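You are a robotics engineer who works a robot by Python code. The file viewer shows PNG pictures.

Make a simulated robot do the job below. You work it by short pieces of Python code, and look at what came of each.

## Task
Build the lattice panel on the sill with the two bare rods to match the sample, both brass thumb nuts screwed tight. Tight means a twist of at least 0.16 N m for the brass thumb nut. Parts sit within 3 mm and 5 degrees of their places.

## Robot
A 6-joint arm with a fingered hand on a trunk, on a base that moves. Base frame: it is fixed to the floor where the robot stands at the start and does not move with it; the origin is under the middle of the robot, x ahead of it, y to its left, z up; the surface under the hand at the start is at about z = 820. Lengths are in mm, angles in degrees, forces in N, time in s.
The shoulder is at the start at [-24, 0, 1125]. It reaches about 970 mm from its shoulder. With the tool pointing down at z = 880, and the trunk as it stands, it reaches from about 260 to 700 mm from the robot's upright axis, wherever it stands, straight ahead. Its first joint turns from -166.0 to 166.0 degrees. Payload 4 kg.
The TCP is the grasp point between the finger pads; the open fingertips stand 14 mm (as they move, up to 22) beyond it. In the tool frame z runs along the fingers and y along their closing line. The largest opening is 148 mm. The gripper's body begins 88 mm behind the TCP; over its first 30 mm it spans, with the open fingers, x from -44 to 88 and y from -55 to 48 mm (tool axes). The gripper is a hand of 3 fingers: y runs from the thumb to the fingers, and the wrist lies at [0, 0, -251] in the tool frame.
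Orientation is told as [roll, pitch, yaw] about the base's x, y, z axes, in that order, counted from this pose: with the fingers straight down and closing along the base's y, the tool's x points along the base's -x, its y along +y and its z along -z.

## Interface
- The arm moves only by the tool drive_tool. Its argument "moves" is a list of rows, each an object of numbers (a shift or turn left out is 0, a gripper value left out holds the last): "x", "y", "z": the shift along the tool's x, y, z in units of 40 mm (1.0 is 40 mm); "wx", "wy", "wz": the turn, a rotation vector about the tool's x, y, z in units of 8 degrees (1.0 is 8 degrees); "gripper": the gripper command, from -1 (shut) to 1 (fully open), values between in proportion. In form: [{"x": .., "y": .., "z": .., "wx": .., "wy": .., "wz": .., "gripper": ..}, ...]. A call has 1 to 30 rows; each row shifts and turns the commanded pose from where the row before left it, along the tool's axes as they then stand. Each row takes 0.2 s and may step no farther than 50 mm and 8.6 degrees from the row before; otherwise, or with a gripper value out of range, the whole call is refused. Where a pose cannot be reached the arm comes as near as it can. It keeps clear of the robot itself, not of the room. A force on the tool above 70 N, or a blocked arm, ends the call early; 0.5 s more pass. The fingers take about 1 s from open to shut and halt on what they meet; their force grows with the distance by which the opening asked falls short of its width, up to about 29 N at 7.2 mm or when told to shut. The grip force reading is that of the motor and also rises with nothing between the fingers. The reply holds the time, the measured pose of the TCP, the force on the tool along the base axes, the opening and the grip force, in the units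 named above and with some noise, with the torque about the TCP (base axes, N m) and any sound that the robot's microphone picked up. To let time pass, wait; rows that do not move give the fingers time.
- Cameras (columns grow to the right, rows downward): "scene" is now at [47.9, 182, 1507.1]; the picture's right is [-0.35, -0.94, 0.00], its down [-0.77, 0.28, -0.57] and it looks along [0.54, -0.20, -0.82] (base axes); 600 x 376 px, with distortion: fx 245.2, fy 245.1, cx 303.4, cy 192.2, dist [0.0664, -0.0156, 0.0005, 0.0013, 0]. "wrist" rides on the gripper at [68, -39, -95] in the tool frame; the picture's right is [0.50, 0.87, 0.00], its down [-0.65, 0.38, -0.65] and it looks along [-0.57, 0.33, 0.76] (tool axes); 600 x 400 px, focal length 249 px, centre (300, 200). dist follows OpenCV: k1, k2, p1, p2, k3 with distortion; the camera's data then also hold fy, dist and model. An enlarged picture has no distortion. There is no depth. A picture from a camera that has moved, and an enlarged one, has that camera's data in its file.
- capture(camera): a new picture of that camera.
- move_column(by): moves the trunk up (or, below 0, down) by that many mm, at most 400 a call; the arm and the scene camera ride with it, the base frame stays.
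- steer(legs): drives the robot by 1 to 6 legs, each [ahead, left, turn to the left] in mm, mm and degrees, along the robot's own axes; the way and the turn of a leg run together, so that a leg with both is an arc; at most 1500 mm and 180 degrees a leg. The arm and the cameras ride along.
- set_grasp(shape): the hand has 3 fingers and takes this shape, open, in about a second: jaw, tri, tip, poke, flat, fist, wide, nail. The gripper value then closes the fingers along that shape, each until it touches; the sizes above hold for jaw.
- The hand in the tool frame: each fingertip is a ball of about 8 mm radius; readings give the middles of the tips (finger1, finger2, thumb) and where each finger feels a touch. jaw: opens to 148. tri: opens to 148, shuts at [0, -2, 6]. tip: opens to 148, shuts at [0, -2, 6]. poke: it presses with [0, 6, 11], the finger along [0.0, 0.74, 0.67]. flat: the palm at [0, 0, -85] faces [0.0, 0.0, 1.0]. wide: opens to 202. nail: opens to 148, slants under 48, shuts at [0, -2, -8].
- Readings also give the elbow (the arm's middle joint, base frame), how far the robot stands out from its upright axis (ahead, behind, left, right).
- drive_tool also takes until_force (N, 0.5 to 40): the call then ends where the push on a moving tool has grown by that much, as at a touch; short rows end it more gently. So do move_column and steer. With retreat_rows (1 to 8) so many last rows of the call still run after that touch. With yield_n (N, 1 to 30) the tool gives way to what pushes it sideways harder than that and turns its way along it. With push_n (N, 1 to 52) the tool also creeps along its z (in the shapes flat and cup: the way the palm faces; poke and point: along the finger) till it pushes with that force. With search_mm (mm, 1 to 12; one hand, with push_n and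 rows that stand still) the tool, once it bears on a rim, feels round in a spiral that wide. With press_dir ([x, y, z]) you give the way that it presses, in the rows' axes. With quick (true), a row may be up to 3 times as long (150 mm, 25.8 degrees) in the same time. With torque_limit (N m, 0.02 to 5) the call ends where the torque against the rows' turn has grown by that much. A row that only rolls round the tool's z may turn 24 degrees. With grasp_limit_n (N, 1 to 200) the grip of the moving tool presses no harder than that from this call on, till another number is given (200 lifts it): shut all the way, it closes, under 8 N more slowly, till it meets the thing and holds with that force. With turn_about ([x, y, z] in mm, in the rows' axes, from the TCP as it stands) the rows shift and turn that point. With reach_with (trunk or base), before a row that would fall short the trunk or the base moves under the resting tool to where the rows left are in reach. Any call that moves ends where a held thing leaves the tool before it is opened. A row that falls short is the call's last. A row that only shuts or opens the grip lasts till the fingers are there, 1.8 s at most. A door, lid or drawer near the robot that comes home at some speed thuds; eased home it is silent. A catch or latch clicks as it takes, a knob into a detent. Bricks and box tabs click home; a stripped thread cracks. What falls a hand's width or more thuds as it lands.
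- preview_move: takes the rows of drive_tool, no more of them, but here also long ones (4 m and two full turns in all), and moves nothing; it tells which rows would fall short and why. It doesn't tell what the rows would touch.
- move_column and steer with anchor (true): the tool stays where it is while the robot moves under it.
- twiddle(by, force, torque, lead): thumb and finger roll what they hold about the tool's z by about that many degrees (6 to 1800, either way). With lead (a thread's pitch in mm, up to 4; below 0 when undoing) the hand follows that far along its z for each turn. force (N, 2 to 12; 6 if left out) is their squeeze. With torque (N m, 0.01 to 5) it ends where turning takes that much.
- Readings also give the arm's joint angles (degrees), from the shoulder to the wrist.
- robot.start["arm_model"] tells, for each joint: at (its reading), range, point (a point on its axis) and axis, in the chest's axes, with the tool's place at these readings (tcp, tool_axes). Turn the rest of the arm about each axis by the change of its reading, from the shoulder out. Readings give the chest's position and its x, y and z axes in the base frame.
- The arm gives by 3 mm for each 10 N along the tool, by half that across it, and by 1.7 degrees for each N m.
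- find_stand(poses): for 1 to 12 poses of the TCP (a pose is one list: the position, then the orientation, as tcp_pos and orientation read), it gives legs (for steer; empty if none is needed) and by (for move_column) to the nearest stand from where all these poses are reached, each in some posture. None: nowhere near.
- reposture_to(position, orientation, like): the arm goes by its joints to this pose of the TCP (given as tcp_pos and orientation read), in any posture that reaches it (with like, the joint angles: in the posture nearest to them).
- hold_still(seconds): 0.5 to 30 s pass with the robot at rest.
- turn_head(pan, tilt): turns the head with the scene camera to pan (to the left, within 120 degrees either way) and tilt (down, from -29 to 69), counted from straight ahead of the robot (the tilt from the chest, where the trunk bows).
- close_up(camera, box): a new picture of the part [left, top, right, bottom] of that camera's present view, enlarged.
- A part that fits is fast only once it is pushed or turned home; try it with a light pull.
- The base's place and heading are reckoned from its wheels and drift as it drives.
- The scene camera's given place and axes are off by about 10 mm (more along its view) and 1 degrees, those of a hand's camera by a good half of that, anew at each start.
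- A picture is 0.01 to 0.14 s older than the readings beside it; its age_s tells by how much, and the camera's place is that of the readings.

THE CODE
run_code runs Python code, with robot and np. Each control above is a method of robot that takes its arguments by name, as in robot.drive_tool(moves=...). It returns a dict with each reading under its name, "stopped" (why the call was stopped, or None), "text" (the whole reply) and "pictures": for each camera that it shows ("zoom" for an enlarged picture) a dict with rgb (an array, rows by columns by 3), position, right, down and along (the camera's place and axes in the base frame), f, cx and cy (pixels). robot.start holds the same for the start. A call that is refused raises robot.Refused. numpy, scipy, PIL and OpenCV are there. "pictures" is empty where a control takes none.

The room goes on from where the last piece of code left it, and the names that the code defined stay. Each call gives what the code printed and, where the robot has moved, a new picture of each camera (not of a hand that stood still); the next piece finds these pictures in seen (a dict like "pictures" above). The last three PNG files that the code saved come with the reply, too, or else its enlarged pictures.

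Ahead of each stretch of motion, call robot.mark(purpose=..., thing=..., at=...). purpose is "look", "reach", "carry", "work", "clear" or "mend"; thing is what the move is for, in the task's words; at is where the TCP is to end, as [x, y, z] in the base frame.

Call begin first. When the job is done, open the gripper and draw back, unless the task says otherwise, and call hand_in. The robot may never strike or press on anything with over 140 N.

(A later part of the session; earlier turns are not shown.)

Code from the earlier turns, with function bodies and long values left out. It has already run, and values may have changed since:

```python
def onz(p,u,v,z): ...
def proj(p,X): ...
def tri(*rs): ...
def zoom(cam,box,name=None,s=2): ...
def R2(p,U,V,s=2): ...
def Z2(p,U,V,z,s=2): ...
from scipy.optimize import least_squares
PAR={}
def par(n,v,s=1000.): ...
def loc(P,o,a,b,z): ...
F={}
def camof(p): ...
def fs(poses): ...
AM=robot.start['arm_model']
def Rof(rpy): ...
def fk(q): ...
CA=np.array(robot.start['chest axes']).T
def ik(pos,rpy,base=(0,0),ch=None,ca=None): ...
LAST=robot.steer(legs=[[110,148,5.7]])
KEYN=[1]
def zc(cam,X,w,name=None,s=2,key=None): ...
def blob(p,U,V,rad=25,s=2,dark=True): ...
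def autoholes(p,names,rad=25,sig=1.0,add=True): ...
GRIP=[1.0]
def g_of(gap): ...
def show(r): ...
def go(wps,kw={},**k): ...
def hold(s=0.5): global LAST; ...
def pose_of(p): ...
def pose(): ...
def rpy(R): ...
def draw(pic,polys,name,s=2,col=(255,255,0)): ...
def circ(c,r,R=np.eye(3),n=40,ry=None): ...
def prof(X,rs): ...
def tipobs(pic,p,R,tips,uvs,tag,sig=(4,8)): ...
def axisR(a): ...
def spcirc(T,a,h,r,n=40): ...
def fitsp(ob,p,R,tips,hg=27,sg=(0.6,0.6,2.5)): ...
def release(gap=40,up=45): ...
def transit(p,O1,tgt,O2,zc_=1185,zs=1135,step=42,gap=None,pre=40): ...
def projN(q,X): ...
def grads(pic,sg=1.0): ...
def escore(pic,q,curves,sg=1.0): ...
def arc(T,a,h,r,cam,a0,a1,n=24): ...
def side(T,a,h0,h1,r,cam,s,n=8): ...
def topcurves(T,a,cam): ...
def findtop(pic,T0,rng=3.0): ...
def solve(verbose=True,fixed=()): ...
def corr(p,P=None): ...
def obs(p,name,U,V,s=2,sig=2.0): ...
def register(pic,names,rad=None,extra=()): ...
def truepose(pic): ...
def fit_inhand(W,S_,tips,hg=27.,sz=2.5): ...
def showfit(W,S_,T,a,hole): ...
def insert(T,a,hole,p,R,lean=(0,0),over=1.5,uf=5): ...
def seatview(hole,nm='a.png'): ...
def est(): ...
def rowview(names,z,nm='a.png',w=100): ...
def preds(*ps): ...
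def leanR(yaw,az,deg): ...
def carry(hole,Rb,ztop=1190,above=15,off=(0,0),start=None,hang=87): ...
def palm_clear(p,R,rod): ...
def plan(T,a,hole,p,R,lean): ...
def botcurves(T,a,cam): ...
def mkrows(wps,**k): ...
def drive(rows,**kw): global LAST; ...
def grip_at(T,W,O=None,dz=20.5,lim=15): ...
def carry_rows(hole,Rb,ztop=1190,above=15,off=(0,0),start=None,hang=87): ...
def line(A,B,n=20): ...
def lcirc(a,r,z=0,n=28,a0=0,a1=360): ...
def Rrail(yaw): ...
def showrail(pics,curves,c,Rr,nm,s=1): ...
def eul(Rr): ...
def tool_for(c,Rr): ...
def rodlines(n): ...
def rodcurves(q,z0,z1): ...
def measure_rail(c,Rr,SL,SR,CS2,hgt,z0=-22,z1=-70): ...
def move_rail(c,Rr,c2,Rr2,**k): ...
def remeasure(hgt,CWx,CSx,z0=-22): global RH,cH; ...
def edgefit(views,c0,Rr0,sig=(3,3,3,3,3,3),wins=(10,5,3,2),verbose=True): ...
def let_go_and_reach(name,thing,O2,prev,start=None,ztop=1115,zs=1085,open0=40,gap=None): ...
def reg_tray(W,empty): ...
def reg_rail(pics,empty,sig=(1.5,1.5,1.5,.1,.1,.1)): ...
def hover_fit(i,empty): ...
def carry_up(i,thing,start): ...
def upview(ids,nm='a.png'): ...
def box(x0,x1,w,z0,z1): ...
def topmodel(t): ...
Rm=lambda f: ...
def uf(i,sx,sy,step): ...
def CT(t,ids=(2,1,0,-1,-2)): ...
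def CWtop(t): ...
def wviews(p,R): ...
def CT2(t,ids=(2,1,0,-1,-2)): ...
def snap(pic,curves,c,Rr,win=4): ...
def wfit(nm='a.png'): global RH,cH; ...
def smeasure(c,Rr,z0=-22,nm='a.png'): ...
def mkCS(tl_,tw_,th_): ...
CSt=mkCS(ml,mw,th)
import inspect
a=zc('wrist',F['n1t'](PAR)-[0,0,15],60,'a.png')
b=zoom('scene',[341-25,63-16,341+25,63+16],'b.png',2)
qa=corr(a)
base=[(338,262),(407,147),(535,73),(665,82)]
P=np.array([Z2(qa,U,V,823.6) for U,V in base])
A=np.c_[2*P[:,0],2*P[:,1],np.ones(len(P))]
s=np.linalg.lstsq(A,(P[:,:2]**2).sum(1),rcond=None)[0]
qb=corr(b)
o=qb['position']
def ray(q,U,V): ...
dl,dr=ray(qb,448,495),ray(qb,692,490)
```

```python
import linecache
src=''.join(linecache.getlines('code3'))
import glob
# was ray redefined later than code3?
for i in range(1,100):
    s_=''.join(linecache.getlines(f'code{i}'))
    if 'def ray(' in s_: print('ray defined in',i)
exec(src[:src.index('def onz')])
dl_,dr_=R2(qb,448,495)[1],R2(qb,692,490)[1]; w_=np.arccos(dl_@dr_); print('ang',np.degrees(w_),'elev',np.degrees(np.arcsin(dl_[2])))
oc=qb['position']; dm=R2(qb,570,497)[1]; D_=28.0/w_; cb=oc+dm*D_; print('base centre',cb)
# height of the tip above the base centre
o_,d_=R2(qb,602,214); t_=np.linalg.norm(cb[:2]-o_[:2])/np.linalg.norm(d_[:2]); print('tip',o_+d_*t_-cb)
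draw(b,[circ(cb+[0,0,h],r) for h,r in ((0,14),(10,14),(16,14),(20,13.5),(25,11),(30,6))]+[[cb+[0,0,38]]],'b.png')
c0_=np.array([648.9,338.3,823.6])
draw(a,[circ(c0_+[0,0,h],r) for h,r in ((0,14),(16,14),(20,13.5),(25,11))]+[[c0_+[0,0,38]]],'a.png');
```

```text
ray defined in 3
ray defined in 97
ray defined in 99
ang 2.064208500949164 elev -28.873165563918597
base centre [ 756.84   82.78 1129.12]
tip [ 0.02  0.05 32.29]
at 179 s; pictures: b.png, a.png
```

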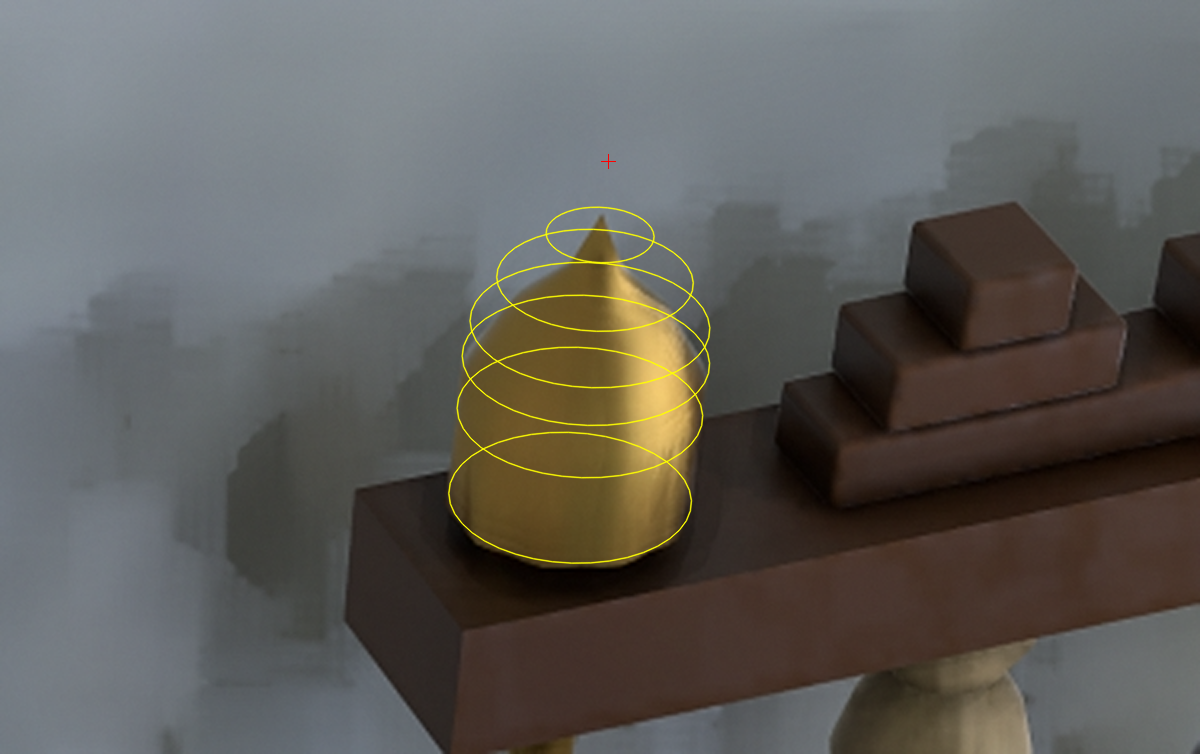

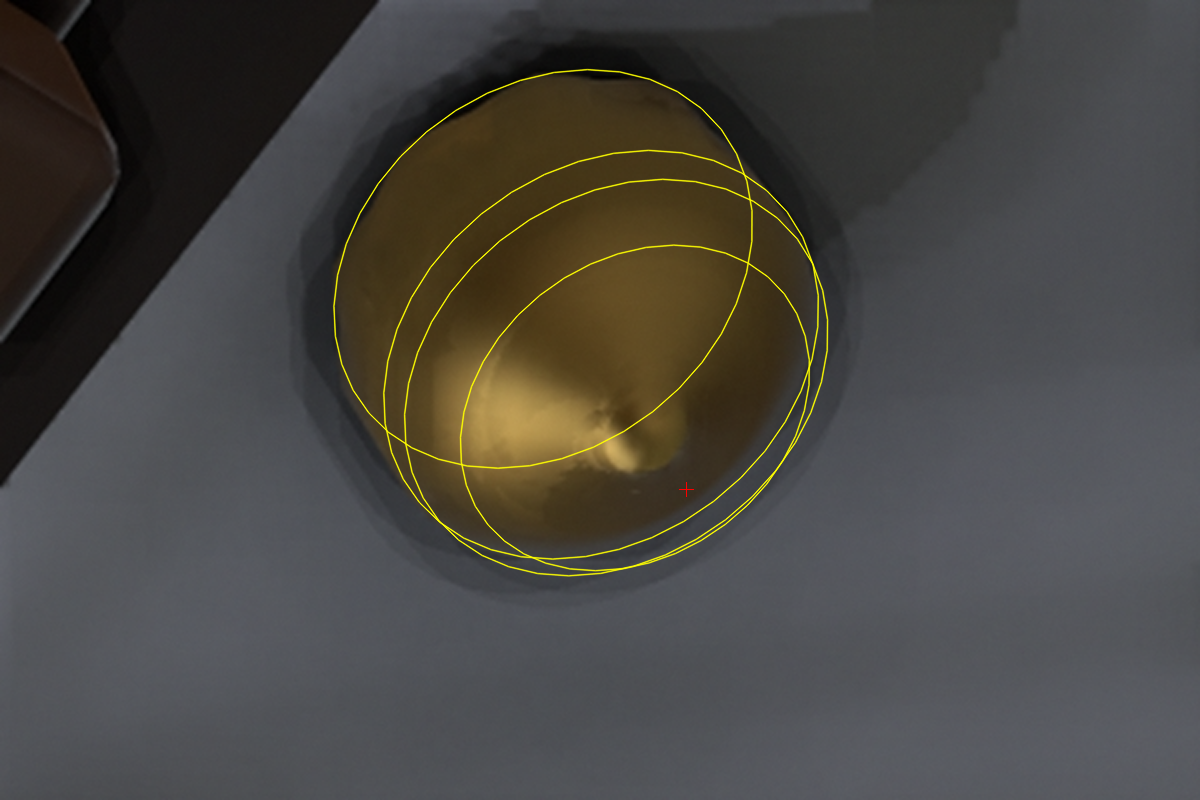

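```python
print(AM)
ch=np.array(LAST['chest position']); ca=np.array(LAST['chest axes']).T
print(CA, ca)
q,e=ik([648.9,338.3,839.6],[0,0,-84],ch=ch,ca=ca); print(q,e)
qq=np.zeros(7); qq[[0,1,3,4,5,6]]=q
p_,R_,pts=fk(qq); print([ (ch+ca@np.array(x)).round() for x in pts])
N1=np.array([648.9,338.3,823.6])
rows=mkrows([([524,305.8,1112],[0,0,-85]),([635,335,1112],[0,0,-85]),([648.9,338.3,1040],[0,0,-85]),([648.9,338.3,840],[0,0,-85])],step=40)
print(robot.preview_move(moves=rows)['text'])
for C in CSt: print(np.array(C)[0].round(1),np.array(C)[-1].round(1))
```

```text
{'at': [9.57, 2.14, 0.0, 81.08, 1.27, 89.25, -99.51], 'range': [[-164.0, 164.0], [-84.0, 118.0], [0.0, 0.0], [2.0, 147.0], [-164.0, 164.0], [-115.0, 115.0], [-172.0, 172.0]], 'point': [[30.0, 0.0, -167.5], [30.0, 0.0, 0.0], [34.1, -0.7, 112.2], [81.3, -8.6, 372.7], [185.1, -26.1, 423.5], [415.2, -64.9, 451.3], [424.5, -64.9, 381.9]], 'axis': [[0.0, 0.0, -1.0], [0.1662, 0.9861, 0.0], [0.0, 0.0, 0.0], [0.1662, 0.9861, 0.0], [0.9792, -0.1651, 0.1181], [0.1636, 0.9863, 0.0219], [0.133, 0.0, -0.9911]], 'slides': [False, False, False, False, False, False, False], 'tcp': [448.6, -64.9, 202.9], 'tool_axes': [[-0.9911, -0.0001, -0.133], [-0.0001, 1.0, 0.0], [0.133, 0.0, -0.9911]]}
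[[ 0.99  0.    0.13]
 [ 0.    1.    0.  ]
 [-0.13  0.    0.99]] [[ 0.99 -0.1   0.13]
 [ 0.1   0.99  0.01]
 [-0.13  0.    0.99]]
[-13.  48.  79.  -2.  45.  14.] 0.0
[array([ 54., 146., 960.]), array([  76.,  148., 1126.]), array([ 164.,  176., 1190.]), array([ 390.,  249., 1307.]), array([ 490.,  284., 1257.]), array([ 647.,  342., 1093.]), array([ 648.,  343., 1023.])]
every row is in reach
fingertips at the last pose, as now bent (base frame): [[657.0, 343.0, 839.0], [658.0, 333.0, 839.0], [632.0, 335.0, 835.0]]
[139.8   0.    0. ] [139.8  -0.    0. ]
[-130.6    0.     0. ] [-130.6   -0.     0. ]
[153.3  16.1   0. ] [55.  16.1  0. ]
[153.3 -16.1   0. ] [120.  -16.1   0. ]
[153.3  16.1 -15.8] [ 55.   16.1 -15.8]
[155.3  14.1   0. ] [155.3 -14.1   0. ]
[-153.3   16.1    0. ] [-55.   16.1   0. ]
[-153.3  -16.1    0. ] [-120.   -16.1    0. ]
[-153.3   16.1  -15.8] [-55.   16.1 -15.8]
[-155.3   14.1    0. ] [-155.3  -14.1    0. ]
at 179 s; pictures: scene, wrist
```

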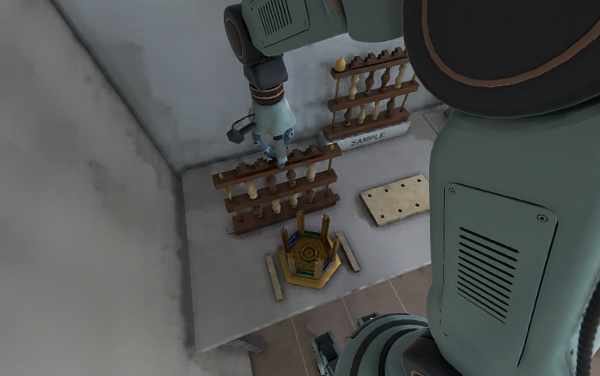

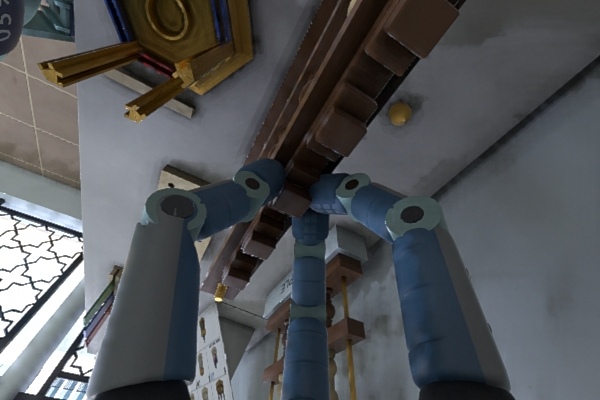

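```python
robot.mark(purpose='clear',thing='top rail',at=[524,306,1112])
drive([{'gripper':g_of(44)}])
robot.mark(purpose='reach',thing='brass thumb nut (first)',at=[648.9,338.3,840])
go([([524.2,305.8,1116],[-1,0,-85]),([612,330,1118],[0,0,-85]),([648.9,338.3,1045],[0,0,-85]),([648.9,338.3,900],[0,0,-85])],step=38)
if not LAST['stopped']:
    LAST=robot.set_grasp(shape='tip'); KEYN[0]+=1; GRIP[0]=1; print(LAST['text'])
    a=zc('wrist',N1+[0,0,12],120,'a.png')
    b=zc('scene',[518,305,1000],200,'b.png')
```

```text
t 180.6 | tcp_pos [524.2, 305.7, 1077.5] | orientation [-3.6, -0.7, -85.1] | wrist_force [-0.2, 0.2, -0.2] | torque [0.02, 0.0, -0.03] | finger_gap 44.0 | finger_force 0.0 | stopped None
     {'mean force': [-0.01, 0.36, 0.46], "joints allow a turn about the tool's z of": [150.0, -180.0]}
t 183.4 | tcp_pos [650.7, 338.2, 899.8] | orientation [-0.2, -0.2, -85.2] | wrist_force [0.2, 0.4, -0.6] | torque [-0.01, 0.0, -0.02] | finger_gap 43.9 | finger_force 0.1 | stopped None
     {"joints allow a turn about the tool's z of": [150.0, -180.0]}
t: 184.3
tcp_pos: [649.5, 337.5, 900.5]
orientation: [-0.2, -0.2, -85.2]
wrist_force: [-0.4, -0.7, 0.3]
torque: [-0.03, 0.01, 0.0]
finger_gap: 140.3
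finger_force: 0.0
shape: tip
fingertips: [[69.2, 40.1, 6.5], [-69.9, 39.1, 6.6], [0.0, -81.8, 5.8]]
joint angles: [-12.8, 42.6, 0.0, 78.7, -2.3, 51.6, 15.0]
elbow: [373.7, 242.2, 1334.1]
trunk travel left (down, up): [-275.0, 42.0]
robot x, y, heading: [98.7, 152.8, 5.6]
stands out: [619.0, 278.0, 352.0, 260.0]
chest position: [46.6, 145.1, 1129.9]
chest axes: [[0.9862, 0.0993, -0.1322], [-0.1001, 0.995, 0.0], [0.1316, 0.0132, 0.9912]]
head pan, tilt: [-20.3, 55.1]
at 184 s; pictures: scene, wrist, a.png, b.png
```

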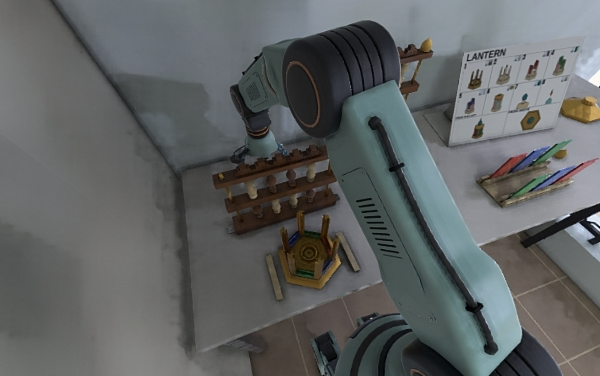

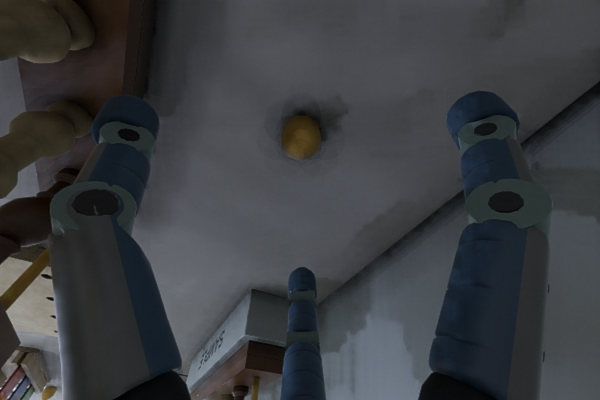

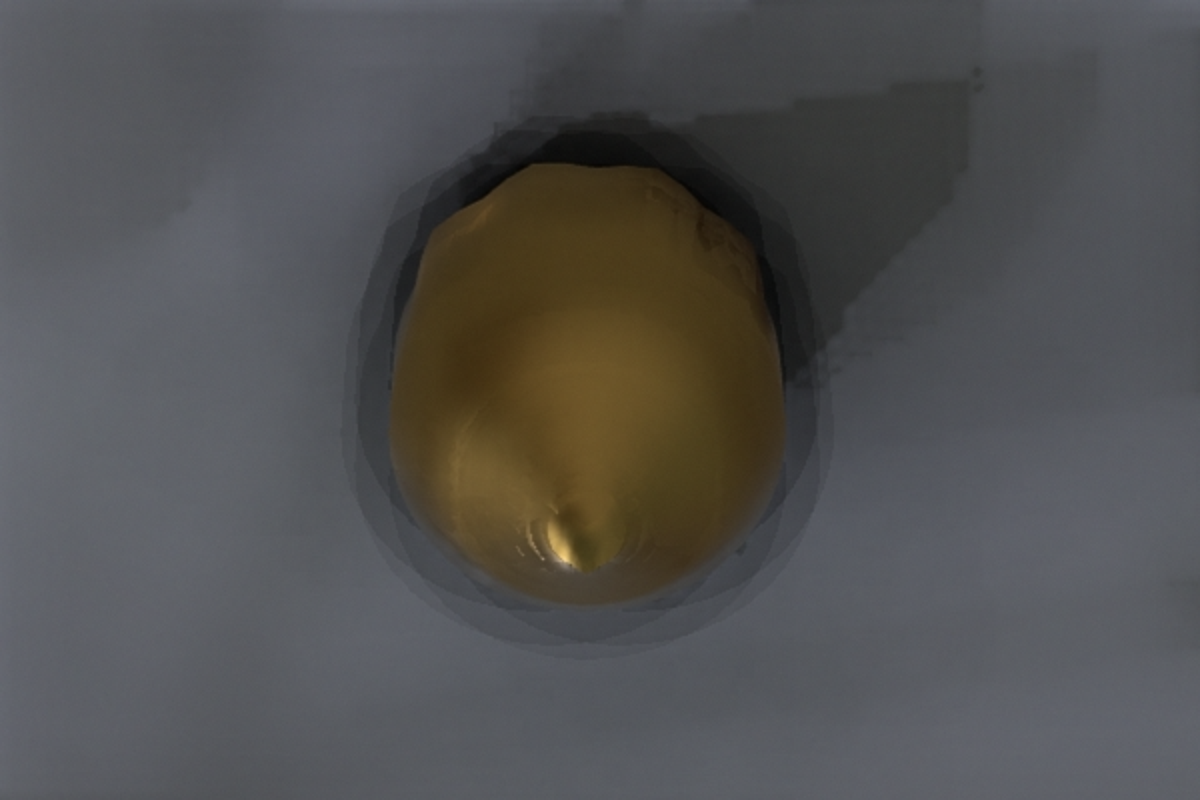

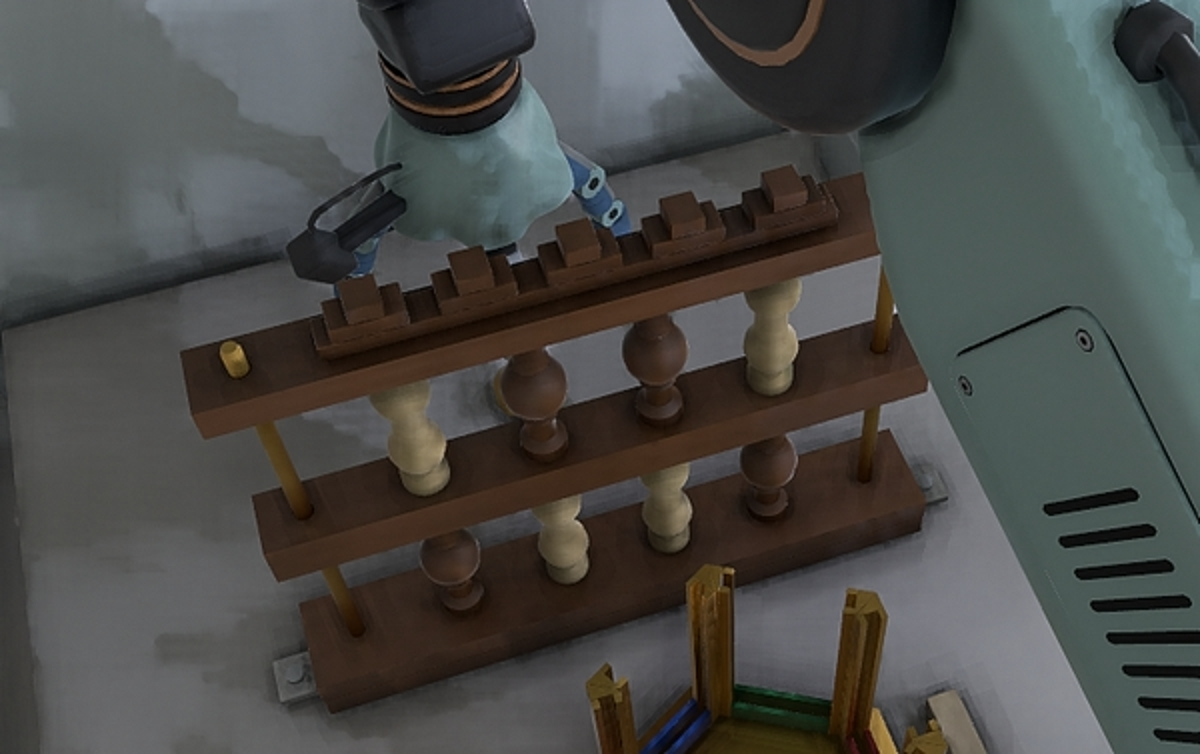

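```python
def nutbase(pic,pts,z=823.6,r=14.1):
    q=corr(pic); P=np.array([Z2(q,U,V,z) for U,V in pts])
    cam=q['position'][:2]; m=P[:,:2].mean(0); c0=m+(m-cam)/np.linalg.norm(m-cam)*10
    S=least_squares(lambda c:np.linalg.norm(P[:,:2]-c,axis=1)-r,c0); print('sides',np.linalg.norm(np.diff(P,axis=0),axis=1),'res',S.fun,'corner dirs',np.degrees(np.arctan2(*(P[:,:2]-S.x).T[::-1])))
    return np.r_[S.x,z]
N1=nutbase(a,[(432,231),(531,164),(657,168),(748,240)]); print(N1)
p,R=pose_of(a); print(p,rpy(R), 'nut in tool',R.T@(N1-p))
NP=((0,14),(14,14),(20,11.5))
draw(a,[circ(N1+[0,0,h],r) for h,r in NP]+[[N1+[0,0,32.3]]],'a.png');
```

```text
sides [9.01 9.21 8.81] res [ 0.12 -0.09 -0.04  0.1 ] corner dirs [178.79 141.56 103.24  66.92]
[648.56 337.16 823.6 ]
[648.86 338.5  901.49] [ -0.14  -0.08 -85.13] nut in tool [-1.21 -0.22 77.9 ]
at 184 s; pictures: a.png
```

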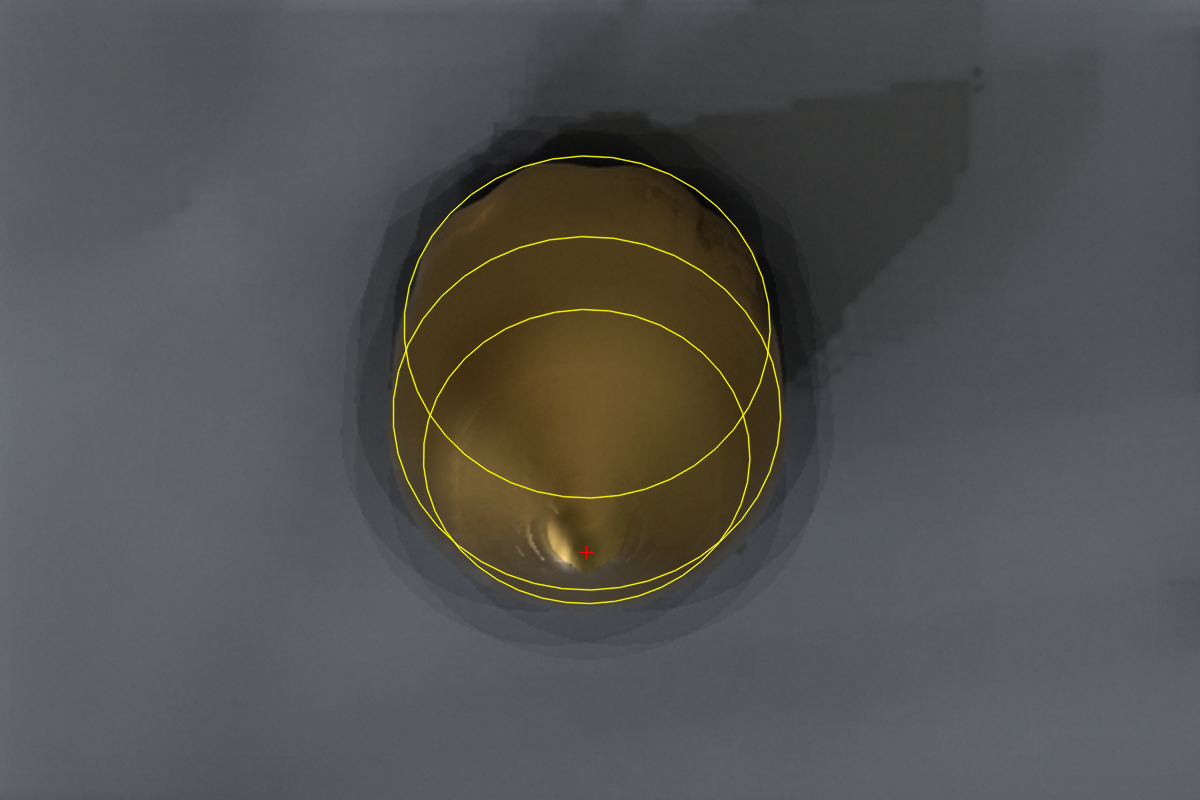

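```python
robot.mark(purpose='reach',thing='brass thumb nut (first)',at=[648.6,337.2,840.6])
p,R=pose_of(a); p=p.copy(); p[2]=901.0
go([([648.6,337.3,840.8],[0,0,-85])],start=(p,R),step=14,gap=42,gfrac=(0,0.9))
print(LAST['fingertips'])
a=zc('wrist',N1+[0,0,12],200,'a.png'); print(pose_of(a)[0],rpy(pose_of(a)[1]))
```

```text
t 186.3 | tcp_pos [650.8, 335.9, 842.1] | orientation [0.2, -0.3, -84.7] | wrist_force [-0.6, 0.1, -0.6] | torque [-0.01, -0.01, -0.03] | finger_gap 51.4 | finger_force 5.0 | stopped None
     {"joints allow a turn about the tool's z of": [150.0, -180.0]}
[[26.6, 16.6, 5.5], [-28.1, 16.6, 5.9], [0.4, -37.6, 6.2]]
[649.92 336.08 840.88] [  0.18  -0.39 -84.7 ]
at 186 s; pictures: scene, wrist, a.png
```

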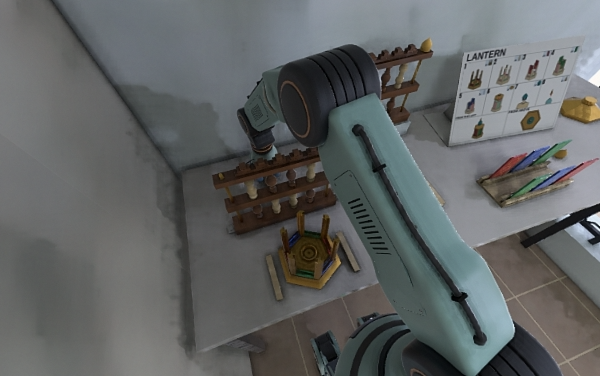

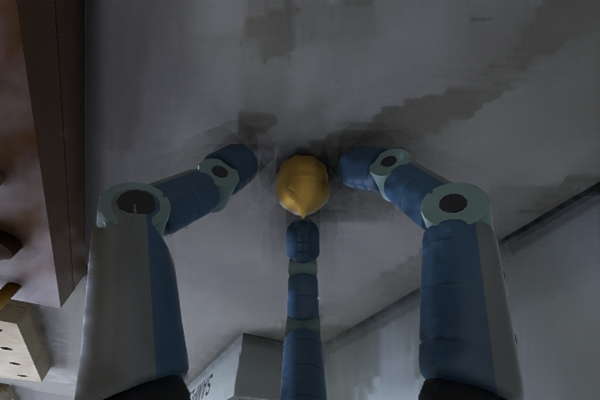

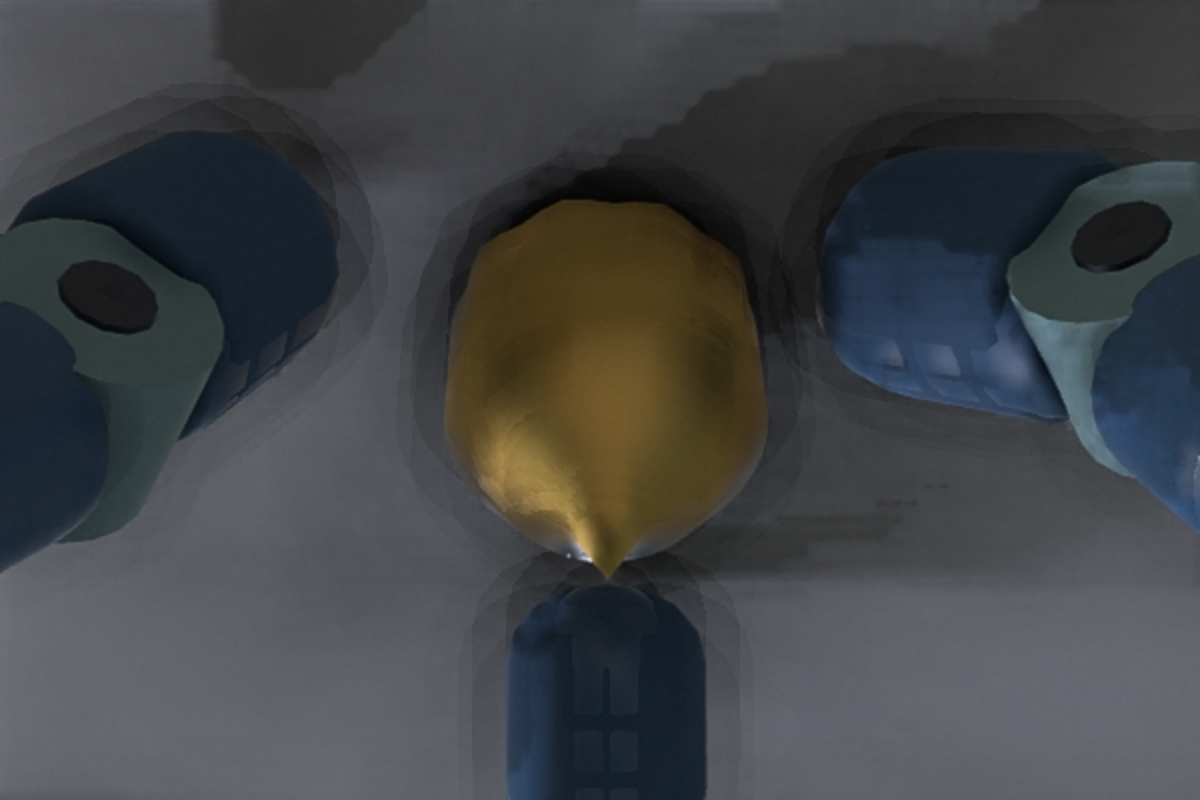

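```python
n=nutbase(a,[(478,250),(563,199),(663,203),(739,259)]); p,R=pose_of(a); print(n,'in tool',R.T@(n-p))
q=corr(a); o_,d_=R2(q,608,580); t_=np.linalg.norm(n[:2]-o_[:2])/np.linalg.norm(d_[:2]); print('tip',o_+d_*t_-n)
off=R.T@(n-p)
if np.linalg.norm(off[:2]-[0,-1.5])<3:
    drive([{'gripper':-1}],grasp_limit_n=14)
    print(LAST['fingertips'],LAST['touch'])
    a2=zc('wrist',N1+[0,0,12],200,'b.png')
```

```text
sides [9.58 9.   9.37] res [ 0.15 -0.1  -0.07  0.14] corner dirs [-179.52  140.88  103.44   64.75]
[648.95 337.47 823.6 ] in tool [ 1.59 -0.89 17.27]
tip [ 0.04  0.03 34.54]
t 187.8 | tcp_pos [649.4, 335.9, 841.0] | orientation [0.1, -0.3, -84.7] | wrist_force [0.2, 0.7, 0.2] | torque [0.02, -0.01, -0.01] | finger_gap 23.3 | finger_force 9.9 | stopped None
     {'mean force': [0.09, 0.01, 0.17], 'touch': [[12.9, 5.4, 6.1], [-10.2, 6.0, 6.8], [0.3, -15.3, 6.0]], "joints allow a turn about the tool's z of": [150.0, -180.0]}
[[16.4, 9.3, 5.8], [-15.3, 9.1, 6.0], [-0.5, -20.9, 6.7]] [[12.9, 5.4, 6.1], [-10.2, 6.0, 6.8], [0.3, -15.3, 6.0]]
at 188 s; pictures: scene, wrist, b.png
```

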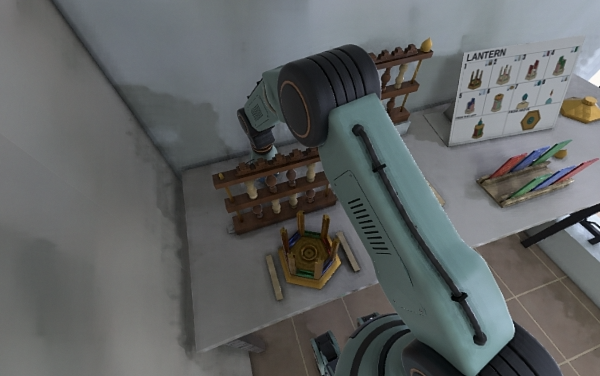

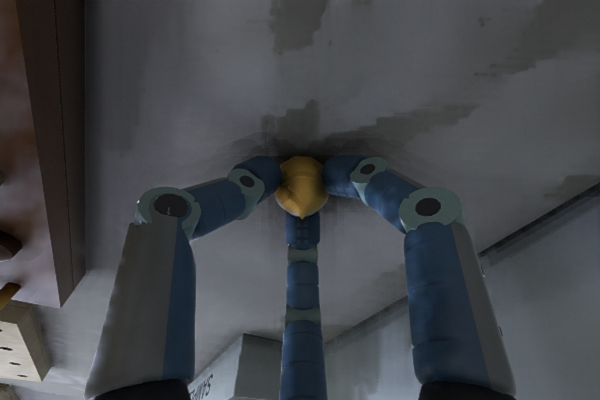

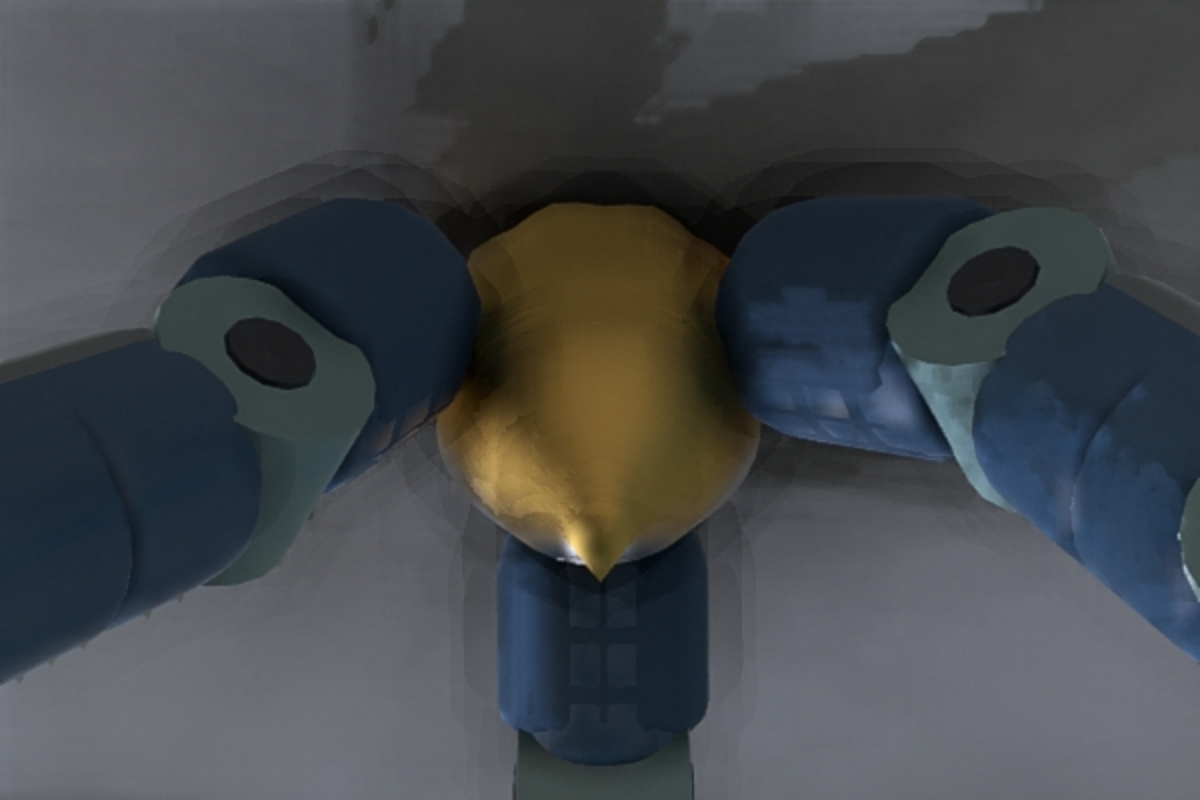

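```python
full=robot.capture(camera='scene')['pictures']['scene']; full['cam']='s'; q=corr(full)
print('table left edge',Z2(q,362,343,823.6),Z2(q,393,707,823.6))
RL=F['rodLt'](PAR)
robot.mark(purpose='carry',thing='brass thumb nut (first) onto the left rod',at=[505.9,440.1,1090])
rows=mkrows([([649,337,880],[0,0,-85]),([640,350,1060],[0,0,-80]),([585,400,1132],[0,0,-66]),([RL[0]+1,RL[1],1130],[0,0,-55])],step=36)
print(robot.preview_move(moves=rows)['text'])
drive(rows)
print(LAST['fingertips'],LAST.get('touch'),LAST['joint angles'])
a=zc('wrist',RL+[0,0,25],180,'a.png'); b=zc('scene',RL+[0,0,25],70,'b.png'); preds(a,b)
```

```text
table left edge [776.02 630.76 823.6 ] [210.83 576.31 823.6 ]
every row is in reach
fingertips at the last pose, as now bent (base frame): [[506.0, 459.0, 1124.0], [523.0, 432.0, 1124.0], [490.0, 427.0, 1124.0]]
t 191.1 | tcp_pos [508.3, 439.9, 1131.3] | orientation [-0.1, 0.2, -55.0] | wrist_force [0.0, -0.1, -0.7] | torque [0.03, -0.03, -0.02] | finger_gap 23.3 | finger_force 14.3 | stopped None
     {'touch': [[12.3, 6.6, 6.1], [-10.2, 6.5, 5.2], [1.7, -15.3, 5.9]], "joints allow a turn about the tool's z of": [170.0, -170.0]}
[[16.4, 9.3, 5.8], [-14.4, 8.0, 4.7], [0.4, -20.0, 5.8]] [[12.3, 6.6, 6.1], [-10.2, 6.5, 5.2], [1.7, -15.3, 5.9]] [-30.2, 16.1, 0.0, 85.9, -3.8, 71.4, 2.1]
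{'h2': [181, 12], 'h3': [4, 129], 'rodLt': [598, 268], 'topL': [1028, 370], 'topR': [249, 738], 'n1t': [473, 458], 'v1': [316, 87], 'v2': [71, 239], 'U11-12': [766, 571], 'U1-1-12': [724, 591], 'U1-112': [698, 555], 'U01-12': [637, 630], 'U0-1-12': [597, 648], 'U0-112': [571, 614], 'U-1-1-12': [478, 702], 'U-1-112': [450, 670], 'U-2-1-12': [366, 753], 'U-2-112': [337, 723], 'U11-11': [788, 546], 'U1-1-11': [698, 587], 'U1-111': [673, 552], 'U21-12': [902, 509], 'U2-1-12': [857, 530], 'U2-112': [834, 492], 'U2112': [879, 471], 'U1112': [741, 535], 'U-11-12': [516, 685], 'U-1112': [488, 653], 'U-21-12': [401, 737], 'U-2112': [372, 706], 'UnR': [172, 730], 'UfR': [233, 788], 'UnRb': [181, 698]}
{'rodLt': [652, 502], 'topL': [731, 545], 'U11-12': [1124, 327], 'U1-1-12': [1190, 310], 'U11-11': [1092, 359], 'U21-12': [916, 382], 'U2-1-12': [983, 364], 'U2-112': [998, 419], 'U2112': [931, 437], 'U1112': [1140, 381]}
at 191 s; pictures: scene, wrist, a.png, b.png
```

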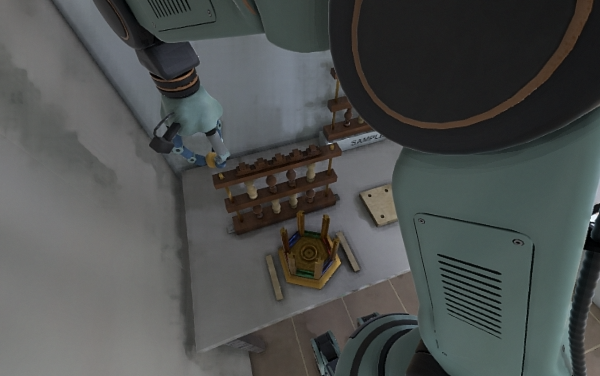

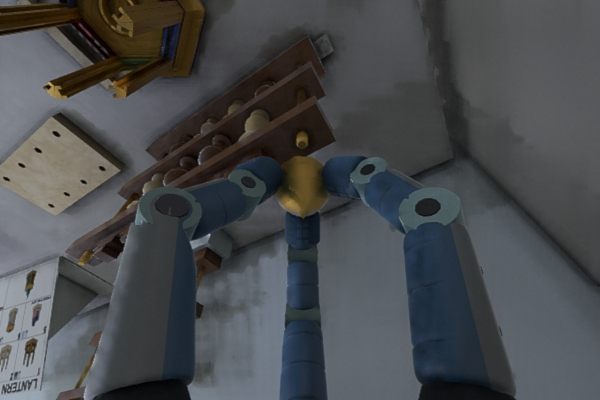

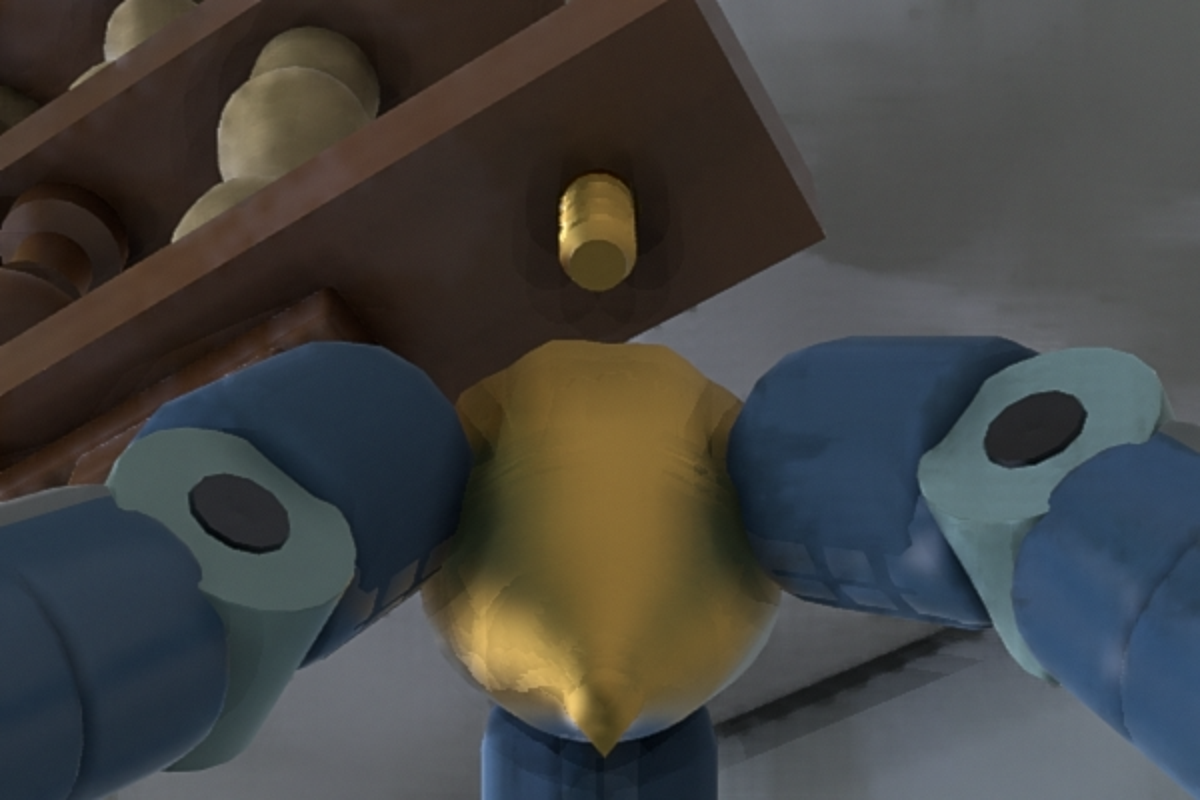

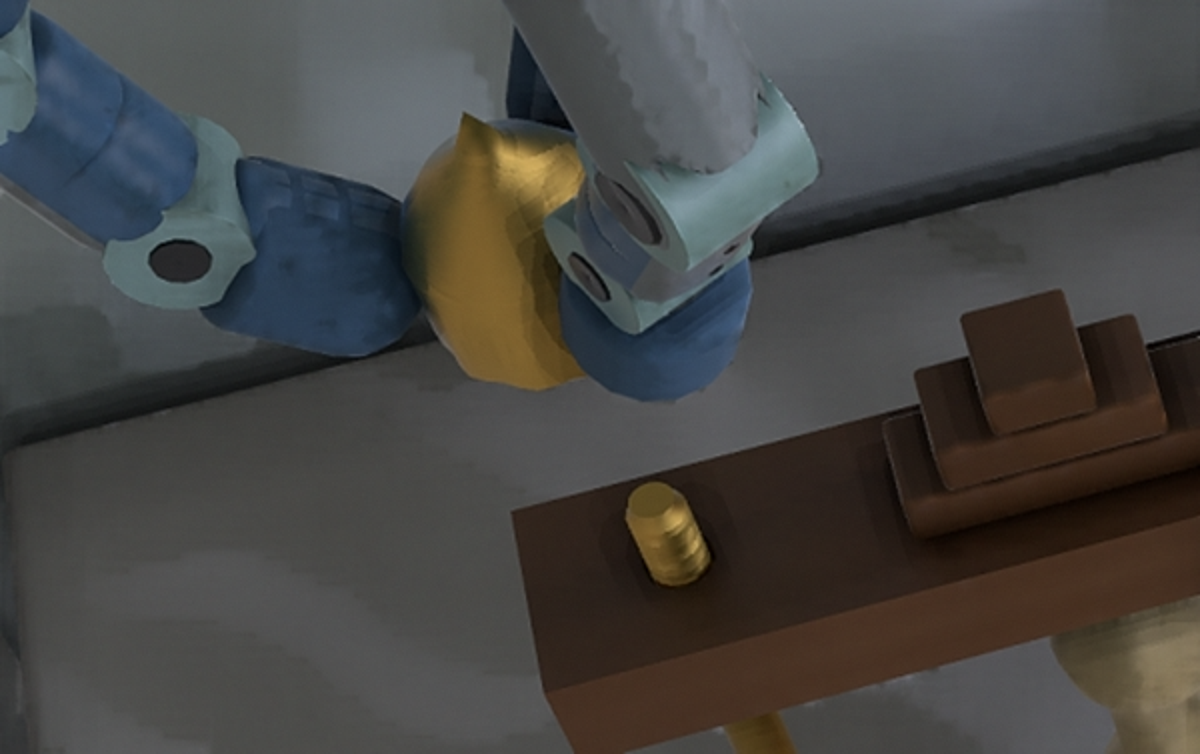

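```python
qa,qb=corr(a),corr(b); p,R=pose_of(a); print(p,rpy(R))
T,e=tri(R2(qa,605,757),R2(qb,463,112)); print('nut tip',T,e,'tool',R.T@(T-p))
Tr,e=tri(R2(qa,599,265),R2(qb,651,500)); print('rod tip',Tr,e,'tool',R.T@(Tr-p))
zb=T[2]-34.5
B1=nutbase(a,[(460,393),(551,340),(663,345),(742,400)],z=zb); print('base (wrist)',B1,'tool',R.T@(B1-p))
B2=nutbase(b,[(438,340),(470,377),(535,389),(584,377)][1:3]+[(438,340)],z=zb); print('base (scene)',B2)
c=zc('wrist',RL-[0,0,6],40,'a.png'); d=zc('scene',RL-[0,0,6],20,'b.png')
draw(d,[circ(RL-[0,0,h],4) for h in (3,12.5)],'b.png');
```

```text
[ 506.94  439.59 1130.42] [ -0.04   0.3  -55.06]
nut tip [ 504.2   440.97 1149.68] [0.3, 0.3] tool [  2.8   -1.47 -19.25]
rod tip [ 505.63  440.29 1076.43] [0.3, 0.3] tool [ 1.04 -0.63 54.  ]
sides [8.98 8.96 8.41] res [ 0.08 -0.05 -0.05  0.08] corner dirs [-152.72  170.17  133.     98.34]
base (wrist) [ 504.72  440.37 1115.18] tool [ 1.83 -1.37 15.25]
sides [ 8.49 15.55] res [ 0.09 -0.05 -0.06] corner dirs [134.34 169.31 102.08]
base (scene) [ 506.23  441.17 1115.18]
at 191 s; pictures: a.png, b.png
```

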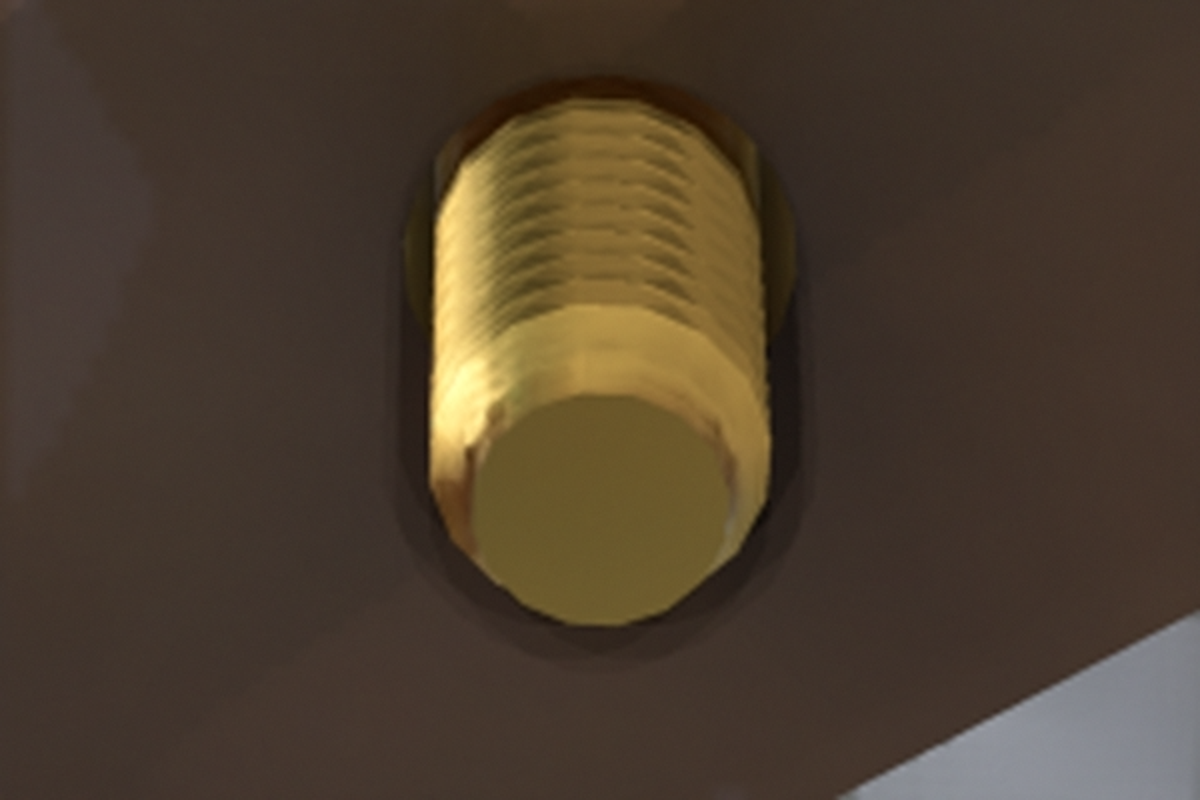

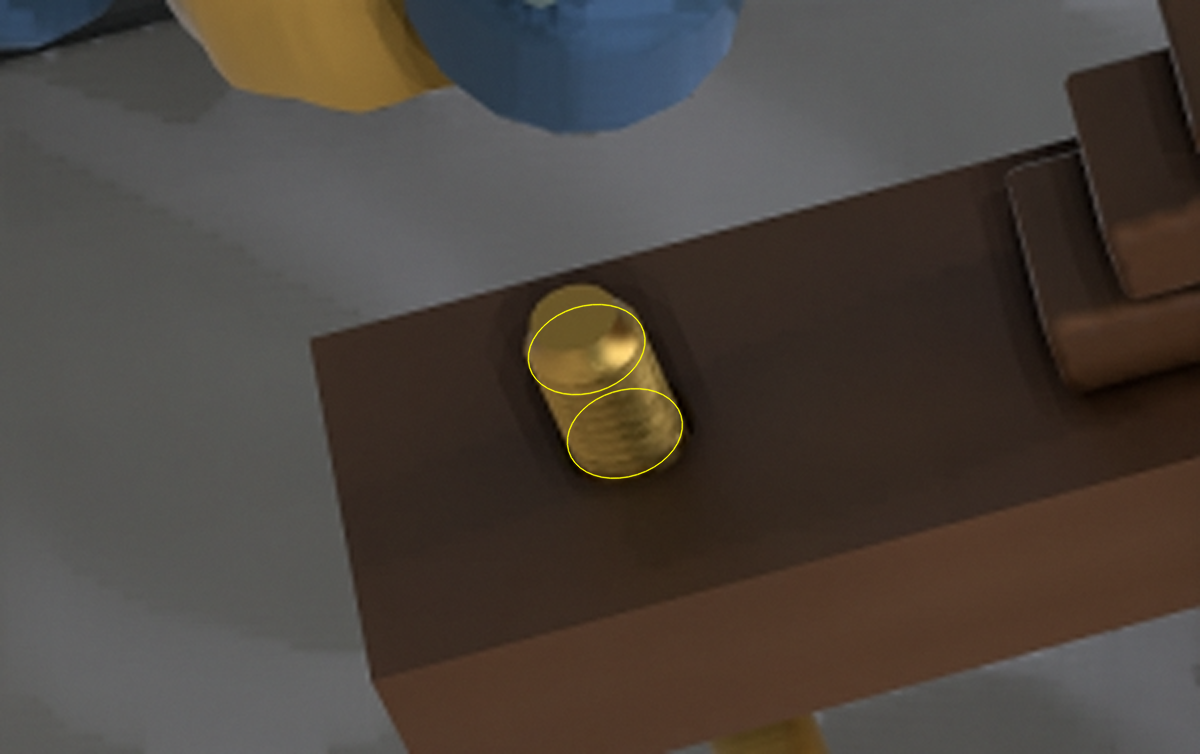

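```python
def intool(pic,U,V,zt):
    q=corr(pic); p,R=pose_of(pic); o,d=R2(q,U,V); o=R.T@(o-p); d=R.T@d
    return o+d*(zt-o[2])/d[2]
def nut_tool(pic,pts,zt,r=14.1):
    P=np.array([intool(pic,U,V,zt) for U,V in pts])
    S=least_squares(lambda c:np.linalg.norm(P[:,:2]-c,axis=1)-r,[0,0]); return np.r_[S.x,zt],np.linalg.norm(np.diff(P,axis=0),axis=1)
for zt in (16.3,17.3): print(nut_tool(a,[(460,393),(551,340),(663,345),(742,400)],zt), intool(a,605,757,zt-34.5))
print('at pick',nut_tool(a2,[(471,252),(556,203),(655,206),(729,259)],17.3), intool(a2,602,582,17.3-34.5))
for zt in (54,55,56): print('rod',intool(c,603,509,zt))
# scene camera: nut vs rod, given the true height
for zb in (1113,1114,1115):
    print(zb,nutbase(b,[(438,340),(470,377),(535,389)],z=zb),Z2(qb,463,112,zb+34.5))
print('rod scene',Z2(corr(d),572,313,1076))
```

```text
(array([ 1.35, -1.07, 16.3 ]), array([9.08, 9.03, 8.49])) [  2.2   -1.16 -18.2 ]
(array([ 0.87, -0.78, 17.3 ]), array([9.16, 9.11, 8.56])) [  1.33  -0.65 -17.2 ]
at pick (array([ 0.71, -1.01, 17.3 ]), array([9.49, 8.94, 9.02])) [  0.68  -0.72 -17.2 ]
rod [ 1.29 -0.73 54.  ]
rod [ 0.82 -0.46 55.  ]
rod [ 0.36 -0.18 56.  ]
sides [7.89 8.53] res [-0.05  0.08 -0.05] corner dirs [101.88 134.33 169.51]
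1113 [ 508.29  441.79 1113.  ] [ 506.91  441.6  1147.5 ]
sides [7.87 8.51] res [-0.05  0.09 -0.05] corner dirs [101.97 134.33 169.42]
1114 [ 507.35  441.5  1114.  ] [ 505.84  441.32 1148.5 ]
sides [7.85 8.49] res [-0.06  0.09 -0.05] corner dirs [102.07 134.33 169.33]
1115 [ 506.4   441.22 1115.  ] [ 504.78  441.03 1149.5 ]
rod scene [ 506.77  440.23 1076.  ]
at 191 s; pictures: none, as the robot has not moved
```

```python
RR=F['rodRt'](PAR)
e1=zc('wrist',RR,50,'a.png'); e2=zc('wrist',F['sillc_nearL'](PAR),120,'b.png'); e3=zc('wrist',F['tray_nearR'](PAR)*.5+F['tray_farL'](PAR)*.5,160,'c.png')
preds(e1,e2,e3)
```

```text
{'rodRt': [601, 401]}
{'rodLb': [532, 666], 'sillc_farL': [776, 734], 'sillc_farLbot': [760, 682], 'sillc_nearL': [600, 372], 'sillc_nearLbot': [595, 339]}
{'b1': [483, 617], 'f1': [30, 337], 'b2': [334, 723], 'tray_farL': [900, 375], 'tray_farLbot': [941, 333], 'tray_farR': [409, 716], 'tray_farRbot': [458, 670], 'sillc_nearR': [1089, 225], 'sillc_nearRbot': [1146, 163], 'th1': [762, 360]}
at 191 s; pictures: a.png, b.png, c.png
```

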